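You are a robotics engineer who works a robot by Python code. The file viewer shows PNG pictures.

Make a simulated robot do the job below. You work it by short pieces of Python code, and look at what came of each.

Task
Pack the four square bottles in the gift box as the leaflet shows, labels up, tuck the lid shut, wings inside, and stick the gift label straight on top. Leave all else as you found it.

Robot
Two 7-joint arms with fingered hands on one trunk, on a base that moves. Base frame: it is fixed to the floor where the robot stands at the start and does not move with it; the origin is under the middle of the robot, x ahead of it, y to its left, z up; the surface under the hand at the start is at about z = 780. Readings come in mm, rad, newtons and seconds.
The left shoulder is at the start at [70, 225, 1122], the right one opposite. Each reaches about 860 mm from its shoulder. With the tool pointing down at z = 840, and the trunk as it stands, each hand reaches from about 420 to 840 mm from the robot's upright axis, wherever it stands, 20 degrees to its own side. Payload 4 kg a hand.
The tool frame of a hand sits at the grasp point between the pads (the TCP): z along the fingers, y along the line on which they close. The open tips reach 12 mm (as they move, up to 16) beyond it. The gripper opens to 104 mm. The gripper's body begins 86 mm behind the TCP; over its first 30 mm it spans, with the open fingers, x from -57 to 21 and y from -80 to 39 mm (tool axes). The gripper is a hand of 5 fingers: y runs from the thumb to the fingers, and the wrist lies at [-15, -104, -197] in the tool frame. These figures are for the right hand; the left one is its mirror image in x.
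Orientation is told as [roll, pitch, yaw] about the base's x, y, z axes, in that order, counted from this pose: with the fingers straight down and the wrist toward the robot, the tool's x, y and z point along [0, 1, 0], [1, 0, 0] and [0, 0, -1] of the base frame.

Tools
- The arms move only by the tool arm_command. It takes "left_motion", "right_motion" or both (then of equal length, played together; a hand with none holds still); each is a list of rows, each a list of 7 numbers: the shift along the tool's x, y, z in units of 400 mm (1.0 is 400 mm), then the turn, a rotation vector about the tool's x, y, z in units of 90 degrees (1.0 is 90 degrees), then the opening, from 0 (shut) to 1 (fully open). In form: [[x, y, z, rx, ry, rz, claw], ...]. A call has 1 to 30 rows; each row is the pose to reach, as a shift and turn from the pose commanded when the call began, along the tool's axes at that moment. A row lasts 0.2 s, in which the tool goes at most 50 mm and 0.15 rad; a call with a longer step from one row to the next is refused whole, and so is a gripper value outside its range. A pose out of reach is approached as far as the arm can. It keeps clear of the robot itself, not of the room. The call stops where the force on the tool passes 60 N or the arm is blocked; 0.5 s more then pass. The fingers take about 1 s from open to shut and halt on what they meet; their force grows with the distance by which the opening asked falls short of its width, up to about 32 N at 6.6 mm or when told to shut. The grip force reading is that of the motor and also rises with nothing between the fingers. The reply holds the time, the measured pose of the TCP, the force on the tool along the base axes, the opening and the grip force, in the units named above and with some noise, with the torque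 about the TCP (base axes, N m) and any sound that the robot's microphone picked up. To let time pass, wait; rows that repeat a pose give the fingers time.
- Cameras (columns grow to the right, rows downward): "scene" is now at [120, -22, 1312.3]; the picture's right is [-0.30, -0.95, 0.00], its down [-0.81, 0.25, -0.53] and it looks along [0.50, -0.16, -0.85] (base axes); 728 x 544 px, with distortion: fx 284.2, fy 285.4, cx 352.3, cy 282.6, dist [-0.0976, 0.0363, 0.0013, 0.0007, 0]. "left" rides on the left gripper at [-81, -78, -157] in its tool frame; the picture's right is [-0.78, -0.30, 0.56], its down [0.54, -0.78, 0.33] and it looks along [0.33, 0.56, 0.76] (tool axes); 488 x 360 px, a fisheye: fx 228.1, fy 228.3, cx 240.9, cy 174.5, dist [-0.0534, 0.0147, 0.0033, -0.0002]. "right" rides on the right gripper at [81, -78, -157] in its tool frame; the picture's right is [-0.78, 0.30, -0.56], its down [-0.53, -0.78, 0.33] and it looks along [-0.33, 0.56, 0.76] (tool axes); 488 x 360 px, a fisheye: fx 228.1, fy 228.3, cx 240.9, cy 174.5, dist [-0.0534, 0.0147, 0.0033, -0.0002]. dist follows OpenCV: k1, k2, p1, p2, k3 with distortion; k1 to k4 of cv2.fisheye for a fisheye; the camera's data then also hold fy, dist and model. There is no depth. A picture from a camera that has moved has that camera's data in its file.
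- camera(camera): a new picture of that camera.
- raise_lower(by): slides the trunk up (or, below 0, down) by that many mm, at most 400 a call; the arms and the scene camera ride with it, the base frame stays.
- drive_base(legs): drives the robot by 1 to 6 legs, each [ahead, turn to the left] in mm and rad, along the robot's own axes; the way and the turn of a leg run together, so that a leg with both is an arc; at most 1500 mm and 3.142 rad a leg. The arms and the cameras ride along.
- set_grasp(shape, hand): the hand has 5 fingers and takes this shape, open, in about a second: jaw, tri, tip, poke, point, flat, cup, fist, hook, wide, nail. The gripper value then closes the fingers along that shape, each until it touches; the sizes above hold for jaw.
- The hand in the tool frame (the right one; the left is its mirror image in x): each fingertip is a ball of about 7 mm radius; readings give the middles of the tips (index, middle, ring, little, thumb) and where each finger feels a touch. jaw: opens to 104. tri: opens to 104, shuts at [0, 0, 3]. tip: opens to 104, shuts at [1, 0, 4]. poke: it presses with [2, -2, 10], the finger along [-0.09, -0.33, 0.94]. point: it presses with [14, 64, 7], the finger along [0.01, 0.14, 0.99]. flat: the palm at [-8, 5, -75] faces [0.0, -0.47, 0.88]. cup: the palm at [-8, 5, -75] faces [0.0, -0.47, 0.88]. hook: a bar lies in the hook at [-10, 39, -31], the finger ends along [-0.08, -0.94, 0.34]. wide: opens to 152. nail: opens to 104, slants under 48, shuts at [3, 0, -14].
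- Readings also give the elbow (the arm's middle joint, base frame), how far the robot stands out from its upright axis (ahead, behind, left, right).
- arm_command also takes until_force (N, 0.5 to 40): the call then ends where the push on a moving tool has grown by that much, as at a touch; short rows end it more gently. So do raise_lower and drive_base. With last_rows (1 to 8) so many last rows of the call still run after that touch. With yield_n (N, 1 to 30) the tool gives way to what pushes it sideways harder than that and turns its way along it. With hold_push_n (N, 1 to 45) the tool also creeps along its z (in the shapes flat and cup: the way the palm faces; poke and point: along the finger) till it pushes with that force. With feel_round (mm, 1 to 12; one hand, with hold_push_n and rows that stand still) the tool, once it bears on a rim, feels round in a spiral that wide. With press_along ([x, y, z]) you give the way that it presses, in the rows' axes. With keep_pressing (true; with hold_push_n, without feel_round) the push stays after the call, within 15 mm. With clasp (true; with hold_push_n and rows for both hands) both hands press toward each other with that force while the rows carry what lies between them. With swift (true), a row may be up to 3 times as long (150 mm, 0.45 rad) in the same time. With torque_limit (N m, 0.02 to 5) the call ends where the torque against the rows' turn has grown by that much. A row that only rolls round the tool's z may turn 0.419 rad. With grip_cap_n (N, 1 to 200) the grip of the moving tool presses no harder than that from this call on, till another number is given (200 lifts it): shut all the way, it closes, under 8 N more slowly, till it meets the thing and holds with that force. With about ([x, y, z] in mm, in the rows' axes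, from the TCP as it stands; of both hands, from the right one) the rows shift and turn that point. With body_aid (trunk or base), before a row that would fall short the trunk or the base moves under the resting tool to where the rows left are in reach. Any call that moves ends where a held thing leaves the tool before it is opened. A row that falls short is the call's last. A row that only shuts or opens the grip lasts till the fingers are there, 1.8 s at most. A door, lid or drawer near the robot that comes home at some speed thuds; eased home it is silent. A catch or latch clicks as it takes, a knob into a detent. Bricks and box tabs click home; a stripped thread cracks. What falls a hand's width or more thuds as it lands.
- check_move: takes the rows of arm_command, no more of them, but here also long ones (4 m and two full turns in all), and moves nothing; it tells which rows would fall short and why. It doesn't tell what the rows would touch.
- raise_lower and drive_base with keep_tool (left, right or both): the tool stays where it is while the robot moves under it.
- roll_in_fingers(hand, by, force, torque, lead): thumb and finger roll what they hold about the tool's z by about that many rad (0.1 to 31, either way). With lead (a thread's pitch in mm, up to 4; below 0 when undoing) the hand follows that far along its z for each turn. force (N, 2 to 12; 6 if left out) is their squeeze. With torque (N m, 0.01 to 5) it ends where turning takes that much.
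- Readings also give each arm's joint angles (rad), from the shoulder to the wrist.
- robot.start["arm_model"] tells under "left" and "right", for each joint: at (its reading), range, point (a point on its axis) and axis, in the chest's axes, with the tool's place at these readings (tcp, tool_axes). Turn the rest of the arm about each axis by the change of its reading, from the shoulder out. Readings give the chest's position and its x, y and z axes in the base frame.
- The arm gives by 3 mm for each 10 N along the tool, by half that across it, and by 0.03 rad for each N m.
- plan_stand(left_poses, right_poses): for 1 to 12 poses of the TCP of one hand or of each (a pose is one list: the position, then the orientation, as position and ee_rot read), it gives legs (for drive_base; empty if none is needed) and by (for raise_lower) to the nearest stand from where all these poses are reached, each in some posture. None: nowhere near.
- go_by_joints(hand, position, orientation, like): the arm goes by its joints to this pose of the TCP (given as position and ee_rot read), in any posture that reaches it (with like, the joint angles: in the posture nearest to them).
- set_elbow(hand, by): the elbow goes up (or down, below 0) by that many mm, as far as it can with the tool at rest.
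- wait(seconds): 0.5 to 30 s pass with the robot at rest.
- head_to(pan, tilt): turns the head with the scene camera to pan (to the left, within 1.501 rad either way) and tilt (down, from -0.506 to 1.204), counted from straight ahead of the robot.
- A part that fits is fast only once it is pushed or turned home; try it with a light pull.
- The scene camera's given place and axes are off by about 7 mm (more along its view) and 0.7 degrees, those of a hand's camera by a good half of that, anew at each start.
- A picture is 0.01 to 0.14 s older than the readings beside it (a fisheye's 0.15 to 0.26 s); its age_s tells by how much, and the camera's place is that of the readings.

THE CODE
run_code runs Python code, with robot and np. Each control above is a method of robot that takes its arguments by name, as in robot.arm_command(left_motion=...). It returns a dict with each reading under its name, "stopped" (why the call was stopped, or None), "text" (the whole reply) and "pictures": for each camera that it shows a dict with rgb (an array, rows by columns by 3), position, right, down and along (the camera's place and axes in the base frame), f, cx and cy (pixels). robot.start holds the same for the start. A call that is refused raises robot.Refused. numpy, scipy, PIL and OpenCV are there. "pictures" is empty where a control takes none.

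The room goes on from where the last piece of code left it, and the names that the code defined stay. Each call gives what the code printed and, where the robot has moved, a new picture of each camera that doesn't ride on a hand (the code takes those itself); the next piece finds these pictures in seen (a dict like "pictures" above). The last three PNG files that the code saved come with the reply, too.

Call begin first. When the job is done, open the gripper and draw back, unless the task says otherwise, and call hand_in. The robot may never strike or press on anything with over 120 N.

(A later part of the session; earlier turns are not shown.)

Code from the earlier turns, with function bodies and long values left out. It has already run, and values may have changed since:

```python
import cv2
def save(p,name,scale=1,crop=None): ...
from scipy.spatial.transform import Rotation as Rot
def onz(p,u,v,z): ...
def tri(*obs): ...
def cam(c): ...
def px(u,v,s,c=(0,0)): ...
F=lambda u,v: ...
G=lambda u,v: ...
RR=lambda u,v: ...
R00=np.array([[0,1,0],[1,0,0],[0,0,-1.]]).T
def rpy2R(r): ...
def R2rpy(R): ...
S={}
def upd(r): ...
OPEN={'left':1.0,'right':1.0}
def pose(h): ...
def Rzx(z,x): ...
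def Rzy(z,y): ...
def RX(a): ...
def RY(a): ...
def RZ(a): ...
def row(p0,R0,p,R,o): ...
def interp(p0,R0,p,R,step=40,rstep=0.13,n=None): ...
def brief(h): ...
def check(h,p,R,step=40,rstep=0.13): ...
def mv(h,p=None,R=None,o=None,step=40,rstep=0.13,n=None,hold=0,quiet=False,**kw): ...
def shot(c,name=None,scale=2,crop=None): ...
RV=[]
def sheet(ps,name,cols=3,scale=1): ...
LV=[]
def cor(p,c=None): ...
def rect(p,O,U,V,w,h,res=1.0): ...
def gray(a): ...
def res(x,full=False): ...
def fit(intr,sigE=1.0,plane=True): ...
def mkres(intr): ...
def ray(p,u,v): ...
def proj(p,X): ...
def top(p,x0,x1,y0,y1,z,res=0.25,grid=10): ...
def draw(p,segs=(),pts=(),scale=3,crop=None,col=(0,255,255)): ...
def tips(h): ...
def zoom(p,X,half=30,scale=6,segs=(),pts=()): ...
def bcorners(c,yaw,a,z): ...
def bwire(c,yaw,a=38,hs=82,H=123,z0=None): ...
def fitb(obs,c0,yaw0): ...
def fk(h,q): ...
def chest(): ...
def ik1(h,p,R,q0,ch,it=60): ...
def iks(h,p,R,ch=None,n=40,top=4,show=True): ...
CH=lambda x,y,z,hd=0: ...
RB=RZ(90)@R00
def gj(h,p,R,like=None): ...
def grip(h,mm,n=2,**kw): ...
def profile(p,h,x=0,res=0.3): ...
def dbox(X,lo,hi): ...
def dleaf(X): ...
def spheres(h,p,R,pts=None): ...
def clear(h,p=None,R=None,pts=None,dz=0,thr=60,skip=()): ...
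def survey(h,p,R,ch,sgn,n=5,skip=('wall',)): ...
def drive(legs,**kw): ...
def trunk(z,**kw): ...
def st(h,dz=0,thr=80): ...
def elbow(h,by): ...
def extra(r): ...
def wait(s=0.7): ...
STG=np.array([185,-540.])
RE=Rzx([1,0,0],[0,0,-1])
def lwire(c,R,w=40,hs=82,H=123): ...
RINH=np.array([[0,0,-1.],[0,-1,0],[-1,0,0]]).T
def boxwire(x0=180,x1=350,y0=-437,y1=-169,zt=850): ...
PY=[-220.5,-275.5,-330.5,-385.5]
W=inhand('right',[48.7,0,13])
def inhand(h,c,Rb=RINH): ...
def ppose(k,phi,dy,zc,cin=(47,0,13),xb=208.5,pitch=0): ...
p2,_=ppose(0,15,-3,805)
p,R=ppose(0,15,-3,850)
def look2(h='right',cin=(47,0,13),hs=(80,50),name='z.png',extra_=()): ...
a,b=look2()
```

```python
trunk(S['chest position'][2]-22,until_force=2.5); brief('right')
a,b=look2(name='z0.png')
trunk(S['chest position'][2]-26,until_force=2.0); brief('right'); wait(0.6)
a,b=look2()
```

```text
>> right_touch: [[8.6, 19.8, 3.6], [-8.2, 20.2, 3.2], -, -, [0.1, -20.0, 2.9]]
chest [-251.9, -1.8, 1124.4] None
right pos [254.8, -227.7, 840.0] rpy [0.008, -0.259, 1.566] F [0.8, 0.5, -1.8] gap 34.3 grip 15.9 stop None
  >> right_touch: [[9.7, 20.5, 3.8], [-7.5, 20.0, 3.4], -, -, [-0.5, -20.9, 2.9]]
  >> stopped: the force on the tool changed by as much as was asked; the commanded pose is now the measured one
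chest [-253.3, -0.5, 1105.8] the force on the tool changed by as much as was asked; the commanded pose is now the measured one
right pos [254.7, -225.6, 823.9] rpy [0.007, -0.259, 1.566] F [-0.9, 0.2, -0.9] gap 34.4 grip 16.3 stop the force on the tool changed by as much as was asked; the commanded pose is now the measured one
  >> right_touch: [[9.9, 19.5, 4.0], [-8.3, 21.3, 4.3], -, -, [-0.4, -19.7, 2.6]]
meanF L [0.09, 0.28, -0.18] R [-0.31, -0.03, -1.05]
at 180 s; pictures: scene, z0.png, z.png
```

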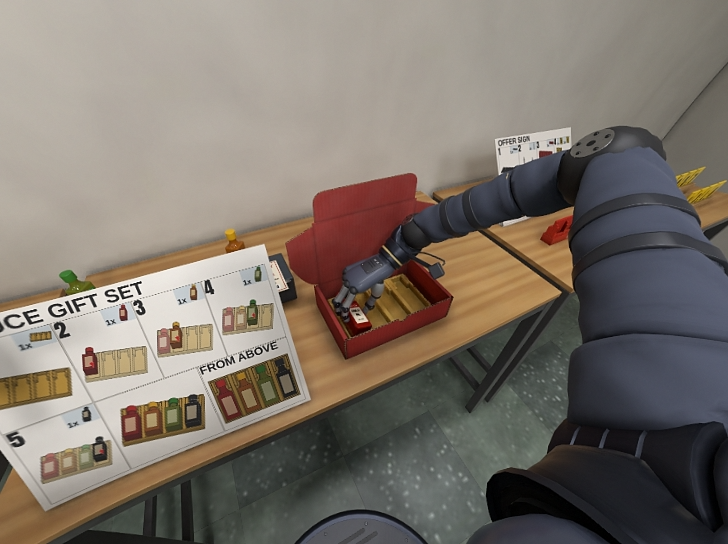

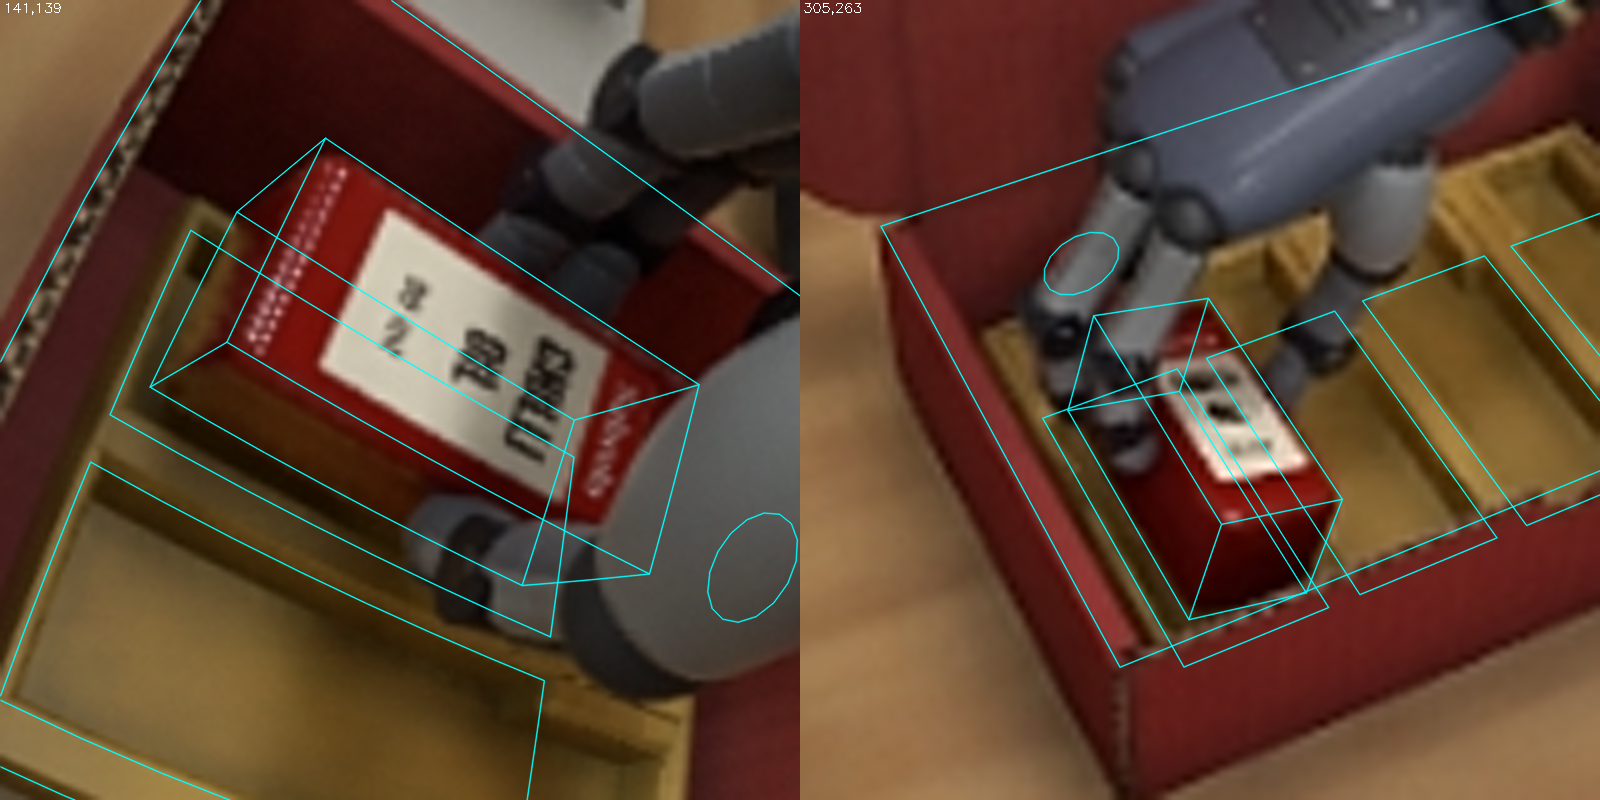

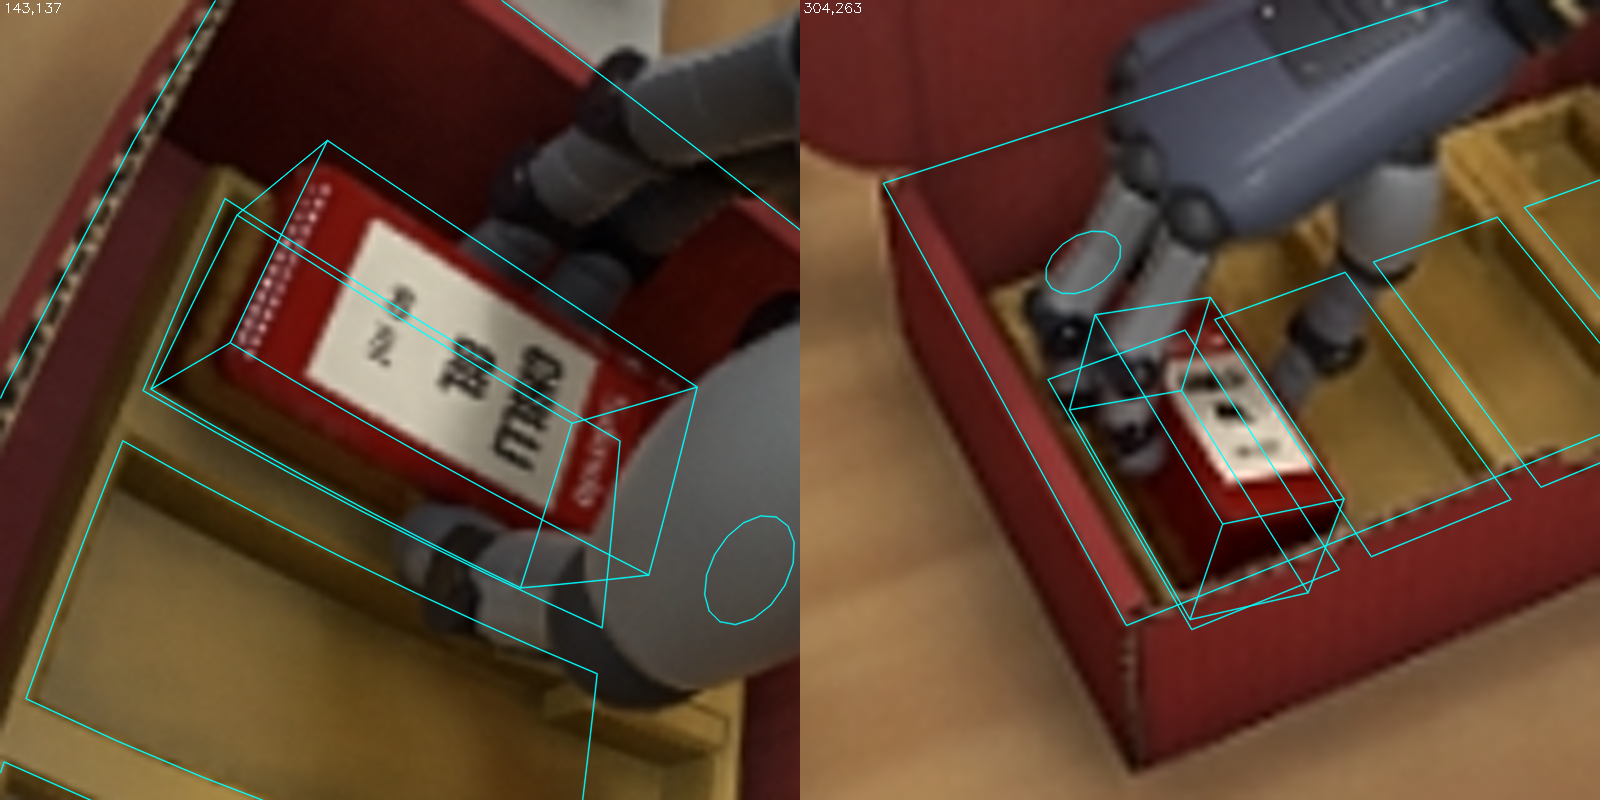

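```python
grip('right',43,n=3)
a,b=look2(cin=None,name='z0.png')
p,R=pose('right')
trunk(S['chest position'][2]+70); brief('right')
a,b=look2(cin=None)
```

```text
>> right_touch: [-, [-7.6, 21.7, 3.5], -, -, -]
right pos [254.5, -225.9, 823.6] rpy [0.007, -0.259, 1.566] F [-0.1, -0.3, 0.9] gap 42.1 grip 0.1 stop None
  tips [[9.6, 28.6, 4.5], [-8.3, 28.8, 4.3], [-24.5, -4.9, -64.8], [-37.0, -5.5, -70.0], [0.0, -29.0, 2.8]]
chest [-252.4, -0.5, 1176.1] None
right pos [254.0, -228.0, 891.9] rpy [0.007, -0.259, 1.566] F [-0.5, -0.2, -0.5] gap 42.6 grip 0.1 stop None
at 184 s; pictures: scene, z0.png, z.png
```

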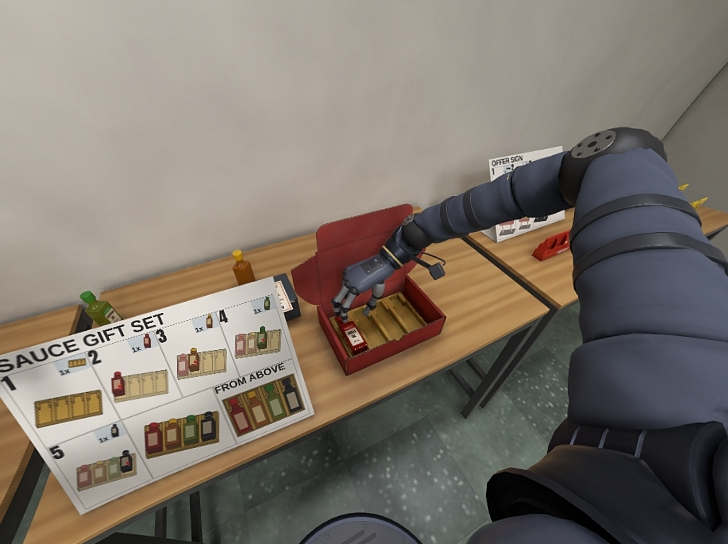

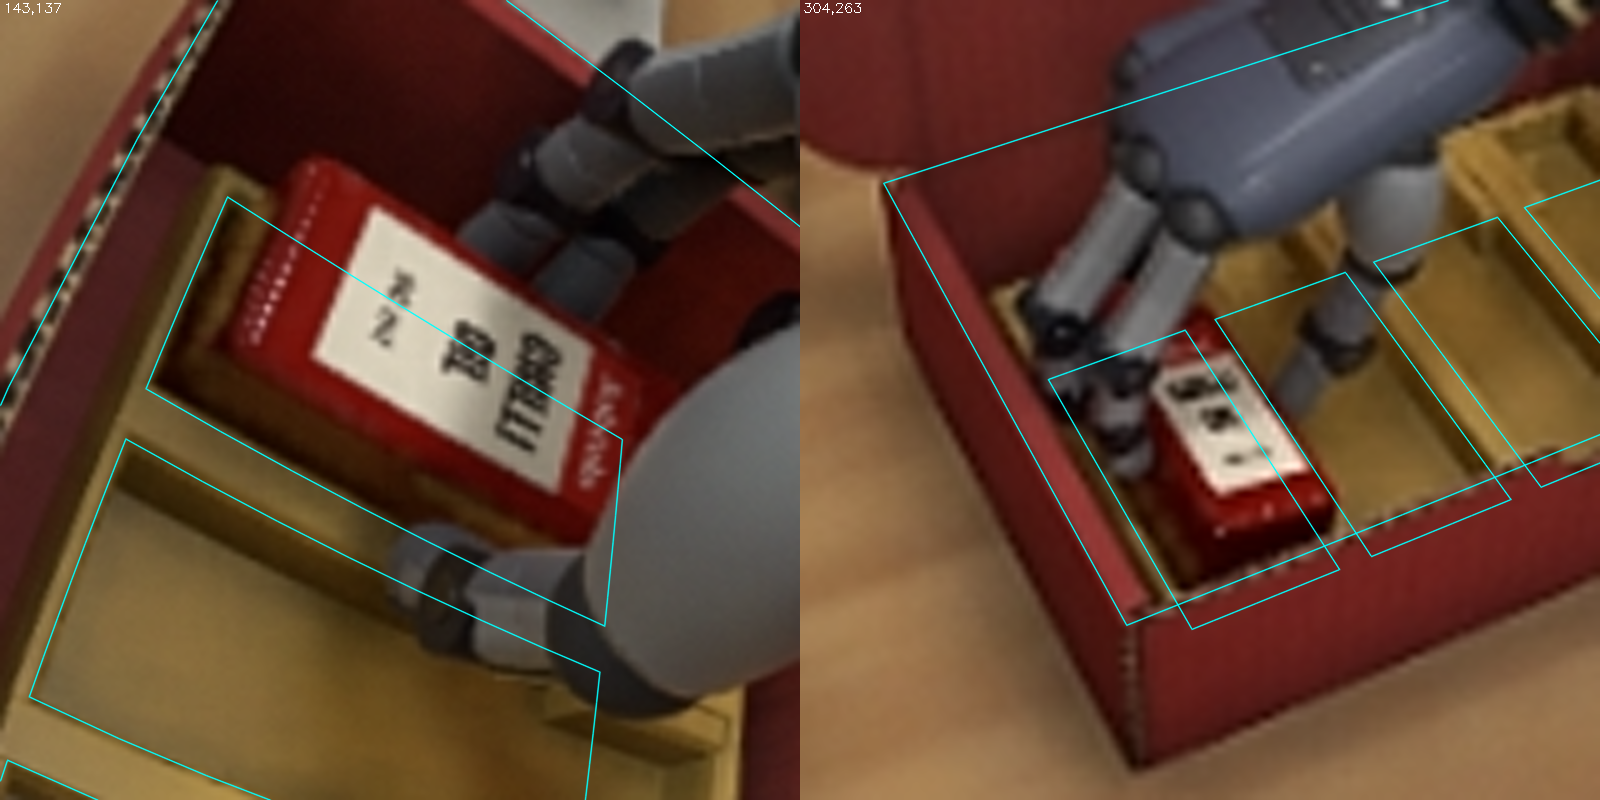

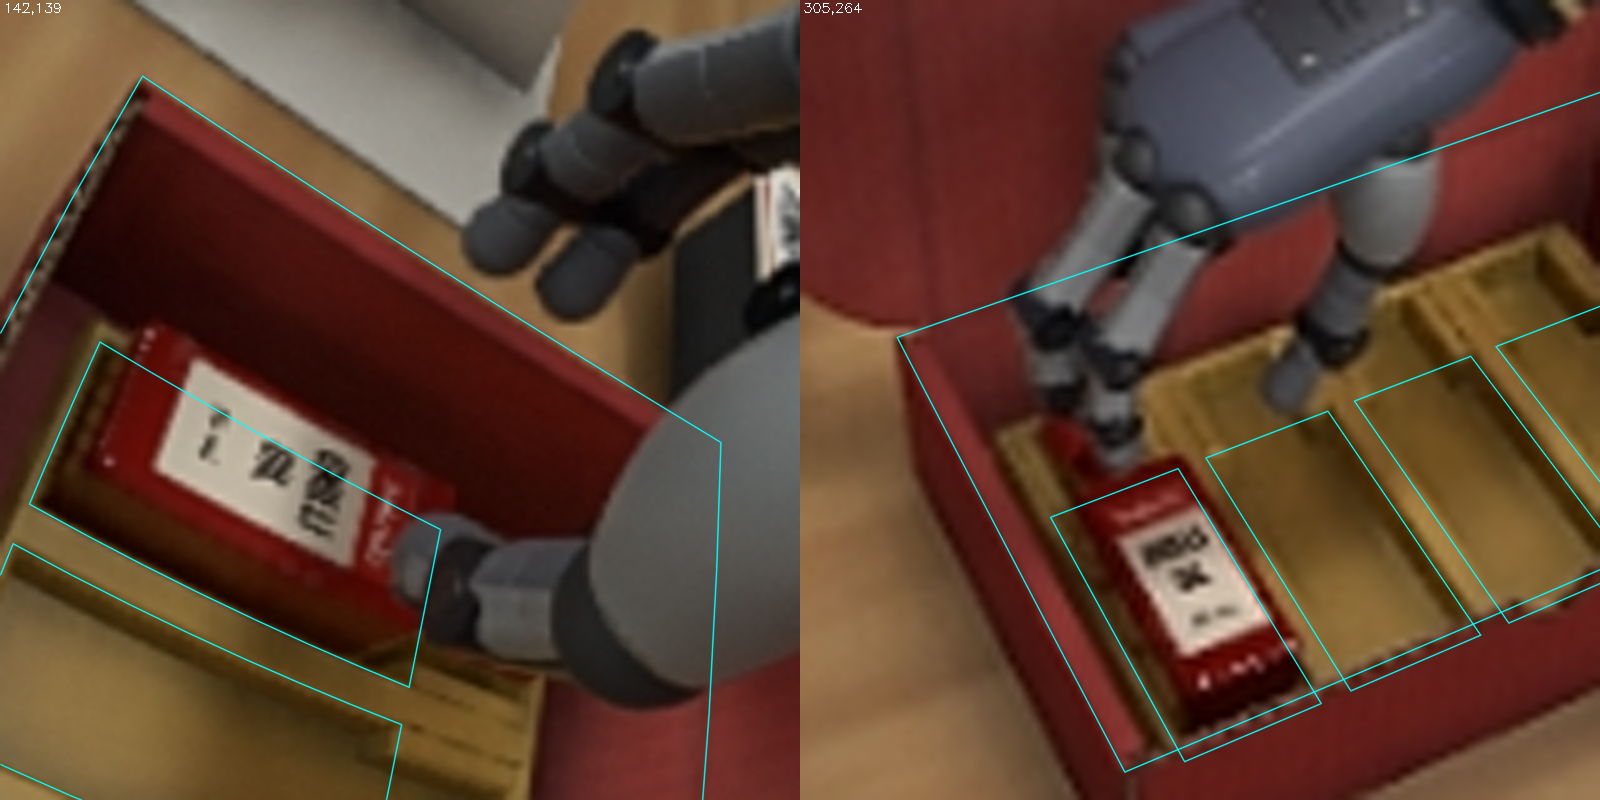

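```python
for ua,ub in (((192,360),(383,657)),((153,470),(462,628)),((352,568),(395,513)),((378,455),(320,540))):
    print(tri((a,*px(*ua,5,(142,139))),(b,*px(*ub,8,(305,264)))))
trunk(1420); brief('right'); st('right')
o=iks('right',[120,-520,1250],RE,top=3)
```

```text
(array([ 220.508, -205.983,  824.28 ]), [0.5, 0.5])
(array([ 221.794, -232.206,  820.703]), [0.4, 0.4])
(array([ 268.463, -232.393,  821.88 ]), [0.7, 0.7])
(array([ 265.768, -206.099,  826.783]), [0.6, 0.6])
chest [-252.3, -0.7, 1418.1] None
right pos [254.0, -228.7, 1135.6] rpy [0.007, -0.259, 1.566] F [0.3, -0.2, -1.2] gap 42.7 grip 0.1 stop None
  q [-1.147, 2.334, 0.478, 1.525, 0.079, 0.881, 1.126] elbow [42.2, -454.6, 1496.8] chest z 1418.1 {}
23 solutions
   0.58 [ 0.45  1.99 -1.5   1.75  0.84  1.32 -1.06] elbow [-226. -535. 1523.]
   0.57 [ 0.36  1.99 -1.45  1.76 -2.27 -1.35  2.05] elbow [-216. -535. 1528.]
   0.57 [ 0.22  2.   -1.38  1.76  0.93  1.39 -1.13] elbow [-200. -533. 1535.]
at 187 s; pictures: scene
```

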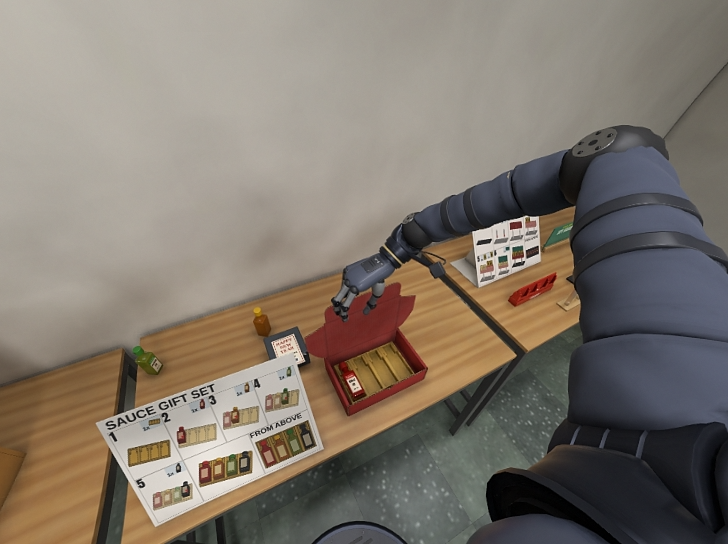

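```python
QE=[0.26,1.593,-1.541,1.367,0.89,1.482,-1.216]
def park_right():
    c,C=chest()
    gj('right',c+C@np.array([350,-600,-100]),C@RE,like=[0.5,2.0,-1.5,1.7,0.85,1.3,-1.06])
mv('right',[230,-330,1200],RB); park_right()
drive([[-S['chest position'][0],0]])
upd(robot.head_to(pan=0,tilt=0.9))
Ro=RZ(-85)@R00
mv('left',[560,120,1250],RZ(-40)@R00); mv('left',[585,-24,1100],Ro); st('left'); st('left',-204); st('right',-204)
a=shot('left','l.png')
```

```text
right pos [231.1, -330.8, 1200.4] rpy [0.001, -0.003, 1.571] F [-0.4, 0.7, 0.4] gap 42.7 grip 0.1 stop None
right pos [103.9, -598.0, 1316.8] rpy [-1.568, 0.002, 1.578] F [0.4, 0.7, 0.1] gap 42.7 grip 0.0 stop None
  q [0.497, 2.058, -1.473, 1.508, 0.77, 1.489, -0.778] elbow [-239.1, -526.7, 1543.2]
base [0.7, 1.3, 0.013] [2.8, 2.3, 1419.1] None
left pos [560.9, 119.4, 1246.6] rpy [-0.001, -0.003, -0.695] F [-0.5, 0.4, 0.6] gap 61.0 grip 0.1 stop None
left pos [584.3, -26.4, 1100.0] rpy [-0.001, 0.003, -1.487] F [0.0, -0.2, 0.5] gap 61.0 grip 0.1 stop None
  q [1.312, 0.281, -1.517, 1.169, 1.784, -0.949, -0.77] elbow [376.7, 305.0, 1334.2] chest z 1417.3 {}
  q [1.312, 0.281, -1.517, 1.169, 1.784, -0.949, -0.77] elbow [376.7, 305.0, 1334.2] chest z 1417.3 {'leaf': ('upper', 53), 'disp': ('thumb', 76)}
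  q [0.496, 2.063, -1.47, 1.51, 0.768, 1.487, -0.773] elbow [12.2, -522.8, 1539.5] chest z 1417.3 {}
at 200 s; pictures: scene, l.png
```

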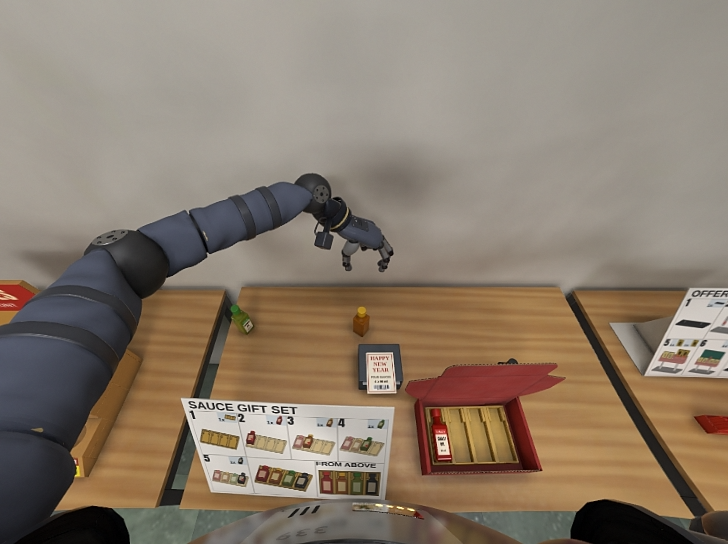

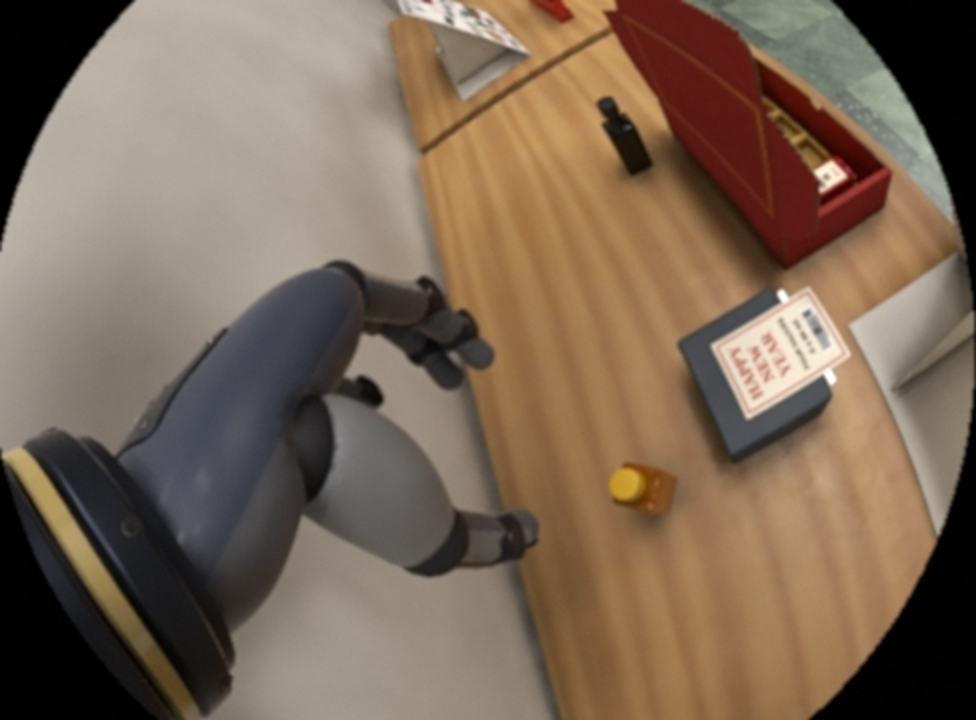

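```python
mv('left',[584.5,-24,1060],Ro); elbow('left',30); st('left',-164)
def down(h,z,**kw):
    r=trunk(S['chest position'][2]-(S[h+'_position'][2]-z),**kw); brief(h); return r
down('left',945); st('left')
a=shot('left')
OB=(584.5,-24)
sheet([zoom(a,[*OB,880],60,6,segs=bwire(OB,54,37.5,81,123),pts=tips('left'))],'z.png',1)
```

```text
left pos [583.9, -22.1, 1061.4] rpy [-0.001, 0.002, -1.487] F [-0.2, -0.7, -0.2] gap 61.0 grip 0.1 stop None
  q [1.368, 0.251, -1.758, 1.105, 2.007, -0.791, -0.892] elbow [386.2, 296.1, 1349.9] chest z 1421.0 {}
  q [1.368, 0.251, -1.758, 1.105, 2.007, -0.791, -0.892] elbow [386.2, 296.1, 1349.9] chest z 1421.0 {'disp': ('thumb', 79)}
chest [0.8, 3.2, 1304.7] None
left pos [584.4, -22.8, 943.9] rpy [0.003, 0.001, -1.488] F [0.7, 0.9, -0.1] gap 61.0 grip 0.1 stop None
  q [1.367, 0.25, -1.761, 1.1, 2.012, -0.787, -0.899] elbow [385.3, 297.3, 1236.3] chest z 1304.7 {}
at 204 s; pictures: scene, z.png
```

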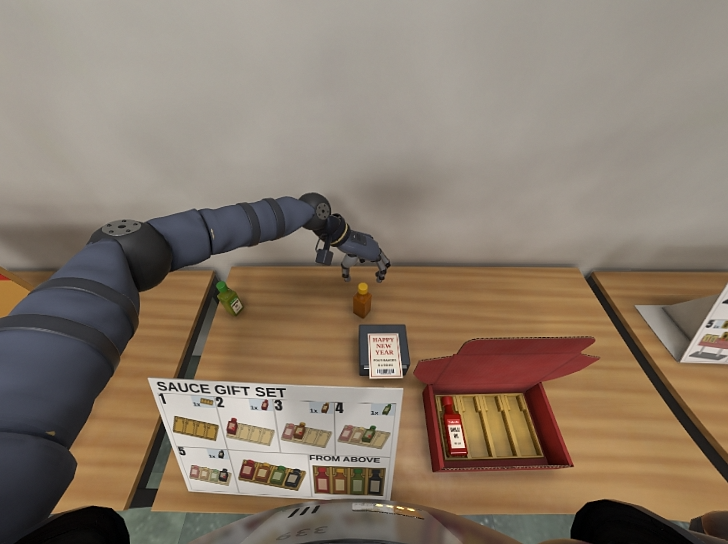

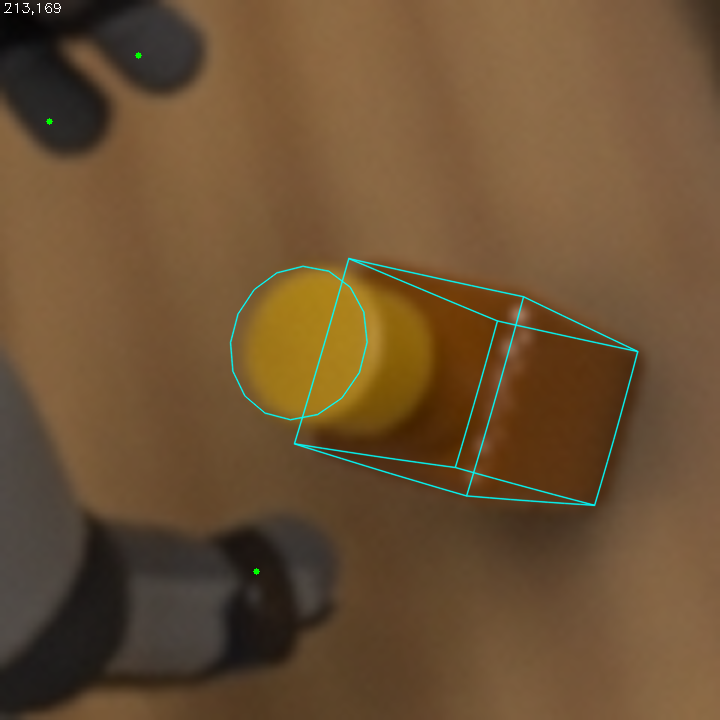

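```python
OB=(583.5,-23.5)
def cap_pick(h,c,R):
    mv(h,[*c,S[h+'_position'][2]],R,step=5,quiet=True)
    down(h,896,until_force=6)
    mv(h,[*c,896],R,step=5)
    grip(h,34); grip(h,0,n=3,grip_cap_n=14)
    mv(h,[*c,912],R,step=5); wait(0.5)
def set_down(h,c,R):
    mv(h,[*c,905],R,step=5,quiet=True)
    mv(h,[*c,888],R,step=2,until_force=2.5); wait(0.5)
    f=S.get(h+'_mean force',S[h+'_wrist_force'])[2]
    if f<-1.0:
        p,_=pose(h); mv(h,p-[0,0,0.8],R,step=2); wait(0.5)
    grip(h,30); grip(h,62)
cap_pick('left',OB,Ro)
for yw in (-50,-15,15):
    mv('left',[*OB,912],RZ(yw)@R00,rstep=0.1); st('left')
a=shot('left')
sheet([zoom(a,[*OB,880],60,6,segs=bwire(OB,154,37.5,81,123,z0=796))],'z.png',1)
```

```text
chest [0.2, 1.6, 1255.1] None
left pos [583.1, -22.0, 895.8] rpy [0.003, 0.0, -1.478] F [-0.2, -0.5, -0.2] gap 61.0 grip 0.1 stop None
left pos [583.4, -24.9, 896.0] rpy [-0.006, 0.001, -1.479] F [-0.5, 0.4, 0.6] gap 61.0 grip 0.0 stop None
left pos [583.5, -25.1, 895.9] rpy [-0.006, 0.001, -1.479] F [-0.8, 0.5, 1.0] gap 32.8 grip 0.1 stop None
  tips [[-7.9, 23.9, 3.9], [9.2, 23.9, 3.9], [25.1, -7.0, -54.8], [35.3, -7.7, -62.3], [-1.1, -24.2, 2.7]]
  >> left_touch: [[-5.9, 7.2, 3.4], [6.4, 9.4, 4.0], -, -, [0.2, -13.8, 3.0]]
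left pos [584.6, -25.7, 895.3] rpy [-0.008, 0.001, -1.485] F [-0.7, -1.0, 0.5] gap 15.3 grip 11.6 stop None
  tips [[-9.1, 10.5, 4.2], [9.1, 13.2, 4.5], [24.7, -7.0, -62.8], [36.3, -7.1, -67.7], [0.2, -20.5, 3.1]]
  >> left_touch: [[-7.5, 7.3, 4.0], [5.7, 9.0, 3.2], -, -, [0.2, -13.1, 2.4]]
left pos [583.6, -21.6, 912.8] rpy [0.003, 0.004, -1.486] F [-0.1, 0.0, -2.7] gap 15.0 grip 14.1 stop None
  >> left_touch: [[-6.9, 7.5, 4.5], [5.8, 9.4, 3.4], -, -, [0.1, -13.2, 3.0]]
meanF L [-0.08, 0.37, -1.85] R [0.13, -0.39, 0.17]
  >> left_touch: [[-7.1, 7.0, 3.7], [6.1, 8.6, 3.2], -, -, [-0.7, -14.0, 2.7]]
left pos [583.2, -24.9, 912.6] rpy [-0.006, -0.004, -0.872] F [0.0, -0.7, -1.6] gap 15.0 grip 14.1 stop None
  q [1.639, 0.253, -2.133, 1.442, 1.377, -0.428, 0.515] elbow [391.2, 300.1, 1260.2] chest z 1251.1 {'disp': ('thumb', 67)}
  >> left_touch: [[-7.5, 6.8, 3.8], [6.1, 8.7, 3.8], -, -, [0.4, -13.5, 2.7]]
left pos [582.5, -22.8, 912.0] rpy [0.003, -0.002, -0.255] F [-1.0, -1.1, -2.5] gap 15.0 grip 13.7 stop None
  q [1.548, 0.206, -2.014, 1.525, 0.84, -0.911, 1.452] elbow [393.5, 283.1, 1243.9] chest z 1259.9 {'disp': ('thumb', 57)}
  >> left_touch: [[-6.8, 7.1, 4.4], [6.0, 8.3, 3.2], -, -, [-0.1, -13.9, 2.9]]
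left pos [583.1, -24.1, 911.8] rpy [0.001, 0.0, 0.259] F [-0.2, 0.6, -2.1] gap 15.0 grip 13.7 stop None
  q [1.496, 0.075, -1.951, 1.421, 0.874, -1.283, 1.841] elbow [397.3, 239.1, 1229.4] chest z 1259.5 {'disp': ('thumb', 58)}
at 219 s; pictures: scene, z.png
```

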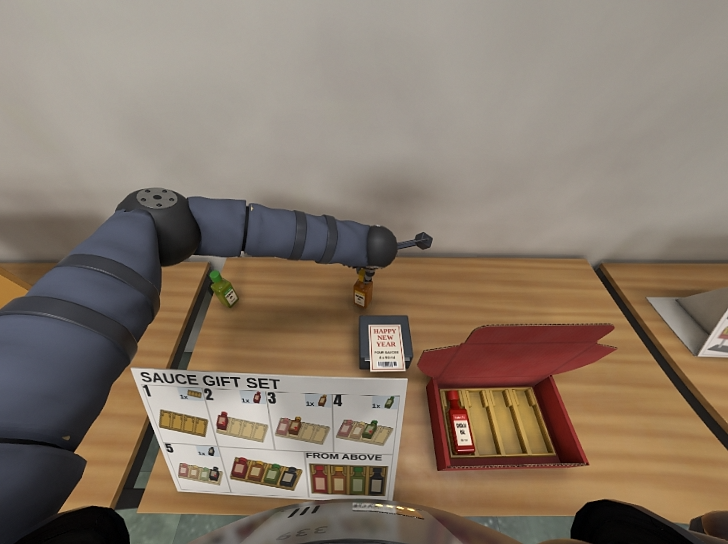

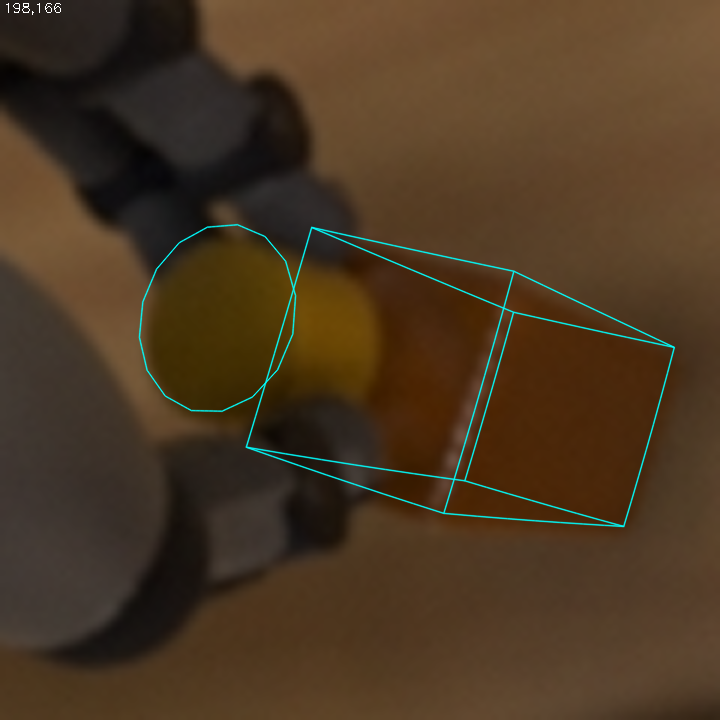

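```python
EST={}
def est(h,gain=0.35):
    p,R=pose(h)
    if h in EST:
        q,Q=EST[h]; rv=Rot.from_matrix(Q.T@R).as_rotvec()
        if np.linalg.norm(q-p)<5 and np.linalg.norm(rv)<0.03:
            p,R=q+gain*(p-q),Q@Rot.from_rotvec(rv*gain).as_matrix()
    return p,R
def path(h,way,o=None,quiet=False,gain=0.35,**kw):
    p0,R0=est(h,gain)
    if o is not None: OPEN[h]=o
    w=list(way)
    while w:
        c,w=w[:30],w[30:]
        r=upd(robot.arm_command(**{h+'_motion':[row(p0,R0,a,b,OPEN[h]) for a,b in c]},**kw))
        if not quiet or r['stopped']: extra(r)
        p0,R0=c[-1]
        if r['stopped']: break
    if r['stopped']: EST.pop(h,None)
    else: EST[h]=(np.array(p0,float),R0)
    if not quiet: brief(h)
    return r
def mv(h,p=None,R=None,o=None,step=40,rstep=0.13,n=None,hold=0,quiet=False,gain=0.35,**kw):
    p0,R0=est(h,gain); p=p0.copy() if p is None else np.array(p,float); R=R0 if R is None else R
    return path(h,interp(p0,R0,p,R,step,rstep,n)+[(p,R)]*hold,o,quiet,gain,**kw)
def trunk(z,**kw):
    by=float(z-S['chest position'][2])
    return lift(by,**kw)
def lift(by,**kw):
    r=upd(robot.raise_lower(by=float(by),**kw)); 
    if r['stopped']: extra(r)
    for h in list(EST):
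        if r['stopped'] or 'keep_tool' in kw: EST.pop(h)
        else: EST[h]=(EST[h][0]+[0,0,by],EST[h][1])
    print('chest',S['chest position'],r['stopped']); return r
def down(h,z,**kw):
    r=lift(z-est(h)[0][2],**kw); brief(h); return r
set_down('left',OB,RZ(15)@R00)
mv('left',[*OB,935],RZ(15)@R00,step=15)
for yw in (-35,-85): mv('left',[*OB,935],RZ(yw)@R00); st('left')
a=shot('left')
sheet([zoom(a,[*OB,880],60,6,segs=bwire(OB,154,37.5,81,123))],'z.png',1)
```

```text
>> left_touch: [[-7.6, 7.5, 4.0], [5.7, 8.5, 2.5], -, -, [0.6, -13.9, 2.8]]
  >> stopped in row 8 (left hand): the force on the tool changed by as much as was asked; the commanded pose now lies on the row's line, as far along as the tool got
left pos [584.8, -23.2, 894.9] rpy [-0.001, -0.001, 0.255] F [0.1, 0.1, -2.4] gap 15.1 grip 14.1 stop stopped in row 8 (left hand): the force on the tool changed by as much as was asked; the commanded pose now lies on the row's line, as far along as the tool got
  >> left_touch: [[-6.5, 7.4, 3.8], [6.4, 9.4, 3.3], -, -, [-0.4, -14.6, 3.0]]
meanF L [-0.19, 0.25, -0.98] R [-0.56, -0.02, 0.33]
left pos [585.0, -23.1, 894.9] rpy [-0.001, 0.0, 0.265] F [-0.2, 0.3, 0.6] gap 29.7 grip 0.0 stop None
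  tips [[-8.6, 22.2, 4.3], [9.5, 21.9, 4.4], [25.1, -6.8, -56.1], [37.0, -8.0, -62.8], [-0.2, -23.4, 2.8]]
left pos [585.1, -23.1, 894.9] rpy [-0.001, 0.0, 0.265] F [0.0, -0.6, -0.7] gap 62.3 grip 0.2 stop None
  tips [[-8.6, 38.6, 4.1], [9.9, 38.5, 3.8], [25.1, -6.8, -56.1], [37.2, -7.3, -62.1], [-0.6, -39.0, 2.7]]
left pos [582.2, -22.8, 936.0] rpy [-0.001, -0.002, 0.265] F [-0.8, 0.4, 0.4] gap 62.3 grip 0.1 stop None
left pos [582.0, -24.8, 934.5] rpy [0.002, -0.002, -0.618] F [-0.6, -0.8, 1.2] gap 62.3 grip 0.0 stop None
  q [1.597, 0.283, -2.007, 1.525, 1.04, -0.67, 0.969] elbow [390.3, 304.4, 1259.1] chest z 1259.3 {'disp': ('thumb', 79)}
left pos [581.6, -24.5, 935.0] rpy [-0.01, -0.006, -1.49] F [0.2, -0.9, 0.1] gap 62.4 grip 0.1 stop None
  q [1.401, 0.278, -1.705, 1.155, 1.979, -0.845, -0.836] elbow [385.4, 305.1, 1202.4] chest z 1260.2 {}
at 230 s; pictures: scene, z.png
```

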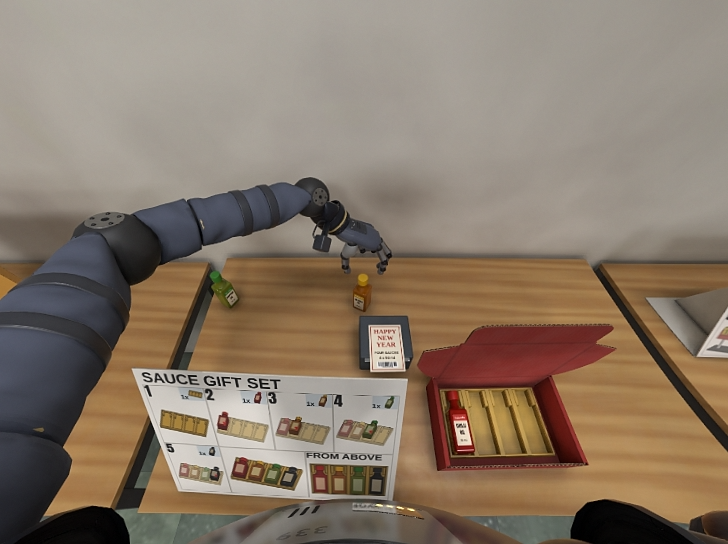

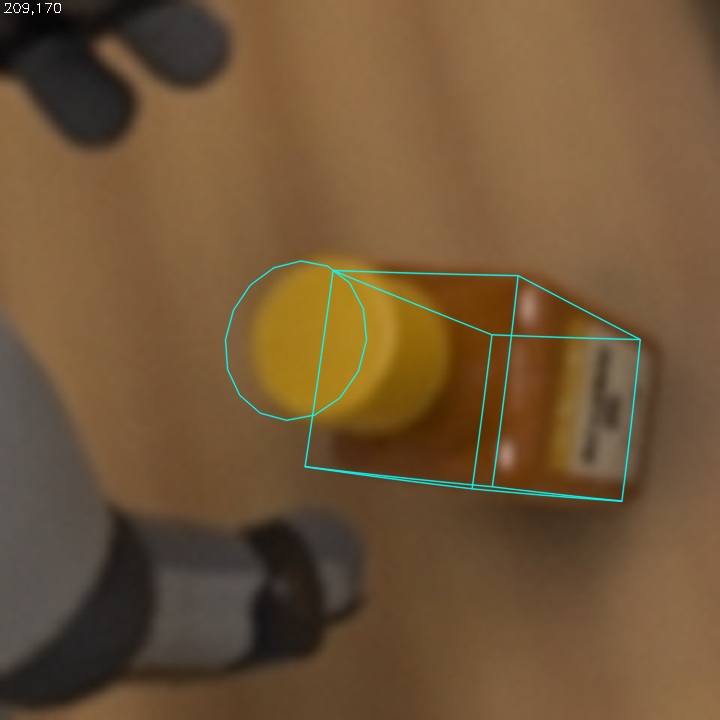

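```python
CAMT={}
for h,s in (('left',-1),('right',1)):
    ps=LV if h=='left' else RV
    T=np.array([p['tool'][1].T@(p['position']-p['tool'][0]) for p in ps]); A=Rot.from_matrix([p['tool'][1].T@np.stack([p['right'],p['down'],p['along']],1) for p in ps])
    print(h,T.mean(0),T.std(0),A.mean().as_matrix().T,np.degrees((A*A.mean().inv()).magnitude()))
    CAMT[h]=(T.mean(0),A.mean().as_matrix())
def attach(p,tp,tR):
    q=dict(p); t,A=CAMT[p['cam']]; q['position']=tp+tR@t; q['right'],q['down'],q['along']=(tR@A).T; return q
print(onz(a,*px(325,340,6,(209,170)),903), onz(attach(a,*pose('left')),*px(325,340,6,(209,170)),903), onz(attach(a,*est('left')),*px(325,340,6,(209,170)),903))
```

```text
left [ -80.997  -79.05  -157.008] [0.774 0.805 0.233] [[-0.776 -0.295  0.557]
 [ 0.534 -0.777  0.333]
 [ 0.334  0.556  0.761]] [0.075 0.113 0.141 0.06  0.074]
right [  81.     -78.011 -157.81 ] [0.489 0.714 1.419] [[-0.776  0.297 -0.557]
 [-0.535 -0.777  0.332]
 [-0.334  0.555  0.761]] [0.059 0.163 0.156 0.154 0.145]
[578.415 -21.335 903.   ] [577.882 -22.045 903.   ] [579.298 -21.265 903.   ]
at 230 s; pictures: none, as the robot has not moved
```

```python
OB=(580,-22)
cap_pick('left',OB,Ro)
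a=shot('left'); p,R=pose('left')
sheet([zoom(attach(a,p,R),p-[0,0,15],60,6,segs=bwire(p,154,37.5,81,123,z0=p[2]-116))],'z.png',1)
def to_stage(yaw_world):
    p,R=est('left'); mv('left',p+[0,0,40],R,step=15,quiet=True)
    trunk(1420)
    mv('left',[600,30,1250],R,step=25,quiet=True)
    Rrel=RZ(yaw_world+55)@R00
    mv('left',[630,40,1250],Rrel,step=25,rstep=0.1); st('left')
    EST.clear(); drive([[-250-S['chest position'][0],0],[0,-0.96-S['robot x, y, heading'][2]]])
    upd(robot.head_to(pan=0.2,tilt=0.95))
    Rs=RZ(yaw_world)@R00
    mv('left',[*STG,1200],Rs,step=25,quiet=True); mv('left',[*STG,1080],Rs,step=25); st('left',-186); st('right',-186)
    return Rs
Rs=to_stage(-85+26)
```

```text
chest [0.0, 1.8, 1221.0] None
left pos [581.2, -21.0, 895.4] rpy [-0.001, 0.002, -1.478] F [0.4, 0.0, -0.2] gap 62.4 grip 0.0 stop None
left pos [581.0, -21.0, 895.3] rpy [-0.001, 0.002, -1.478] F [0.6, -0.5, -0.1] gap 62.4 grip 0.0 stop None
left pos [581.3, -22.1, 896.7] rpy [-0.001, 0.002, -1.478] F [0.1, 0.1, 0.1] gap 35.2 grip 0.1 stop None
  tips [[-9.3, 24.6, 3.6], [9.2, 23.9, 4.0], [24.8, -7.5, -54.6], [35.9, -7.8, -61.3], [0.1, -24.1, 3.6]]
  >> left_touch: [[-6.8, 9.6, 3.7], [6.3, 11.1, 3.1], -, -, [1.8, -13.1, 2.0]]
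left pos [581.1, -22.0, 896.6] rpy [-0.001, 0.002, -1.478] F [-0.4, -0.3, 0.1] gap 19.8 grip 10.0 stop None
  tips [[-9.1, 14.9, 3.9], [9.2, 14.0, 2.6], [24.7, -7.0, -60.8], [34.9, -8.1, -66.5], [0.3, -18.1, 2.8]]
  >> left_touch: [[-7.1, 9.9, 3.9], [5.0, 11.6, 4.8], -, -, [0.9, -13.1, 3.0]]
left pos [579.2, -21.5, 912.3] rpy [0.002, 0.004, -1.49] F [1.1, 0.2, -2.0] gap 18.0 grip 14.4 stop None
  >> left_touch: [[-7.2, 10.2, 4.0], [5.6, 11.3, 4.1], -, -, [0.9, -12.2, 2.8]]
meanF L [-0.42, 0.13, -2.15] R [0.05, 0.04, 0.21]
chest [1.6, 1.7, 1419.2] None
  >> left_touch: [[-5.3, 9.0, 2.4], [6.9, 9.7, 4.4], -, -, [2.4, -12.9, 1.9]]
left pos [629.1, 40.3, 1250.8] rpy [-0.003, -0.002, -0.068] F [-0.8, 0.3, -3.2] gap 18.5 grip 14.3 stop None
  q [1.929, 0.316, -2.012, 1.541, 1.285, -0.998, 1.299] elbow [368.7, 316.4, 1528.5] chest z 1426.7 {}
  >> left_touch: [[-6.2, 10.0, 4.5], [6.3, 9.8, 4.8], -, -, [1.4, -13.2, 3.6]]
base [-242.8, 0.4, -0.978] [-246.3, -1.0, 1426.2] None
  >> left_touch: [[-6.0, 10.4, 3.9], [5.9, 10.0, 4.4], -, -, [2.1, -13.1, 3.3]]
left pos [184.8, -540.6, 1079.3] rpy [0.002, 0.0, -1.028] F [0.8, -0.4, -1.9] gap 18.2 grip 13.5 stop None
  q [1.588, 0.216, -2.119, 1.175, 1.101, -0.754, 1.293] elbow [205.5, -175.4, 1420.4] chest z 1422.9 {'box': ('thumb', 72)}
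  q [0.494, 2.046, -1.48, 1.503, 0.77, 1.491, -0.789] elbow [-675.9, -305.0, 1543.0] chest z 1422.9 {}
at 258 s; pictures: scene, z.png
```

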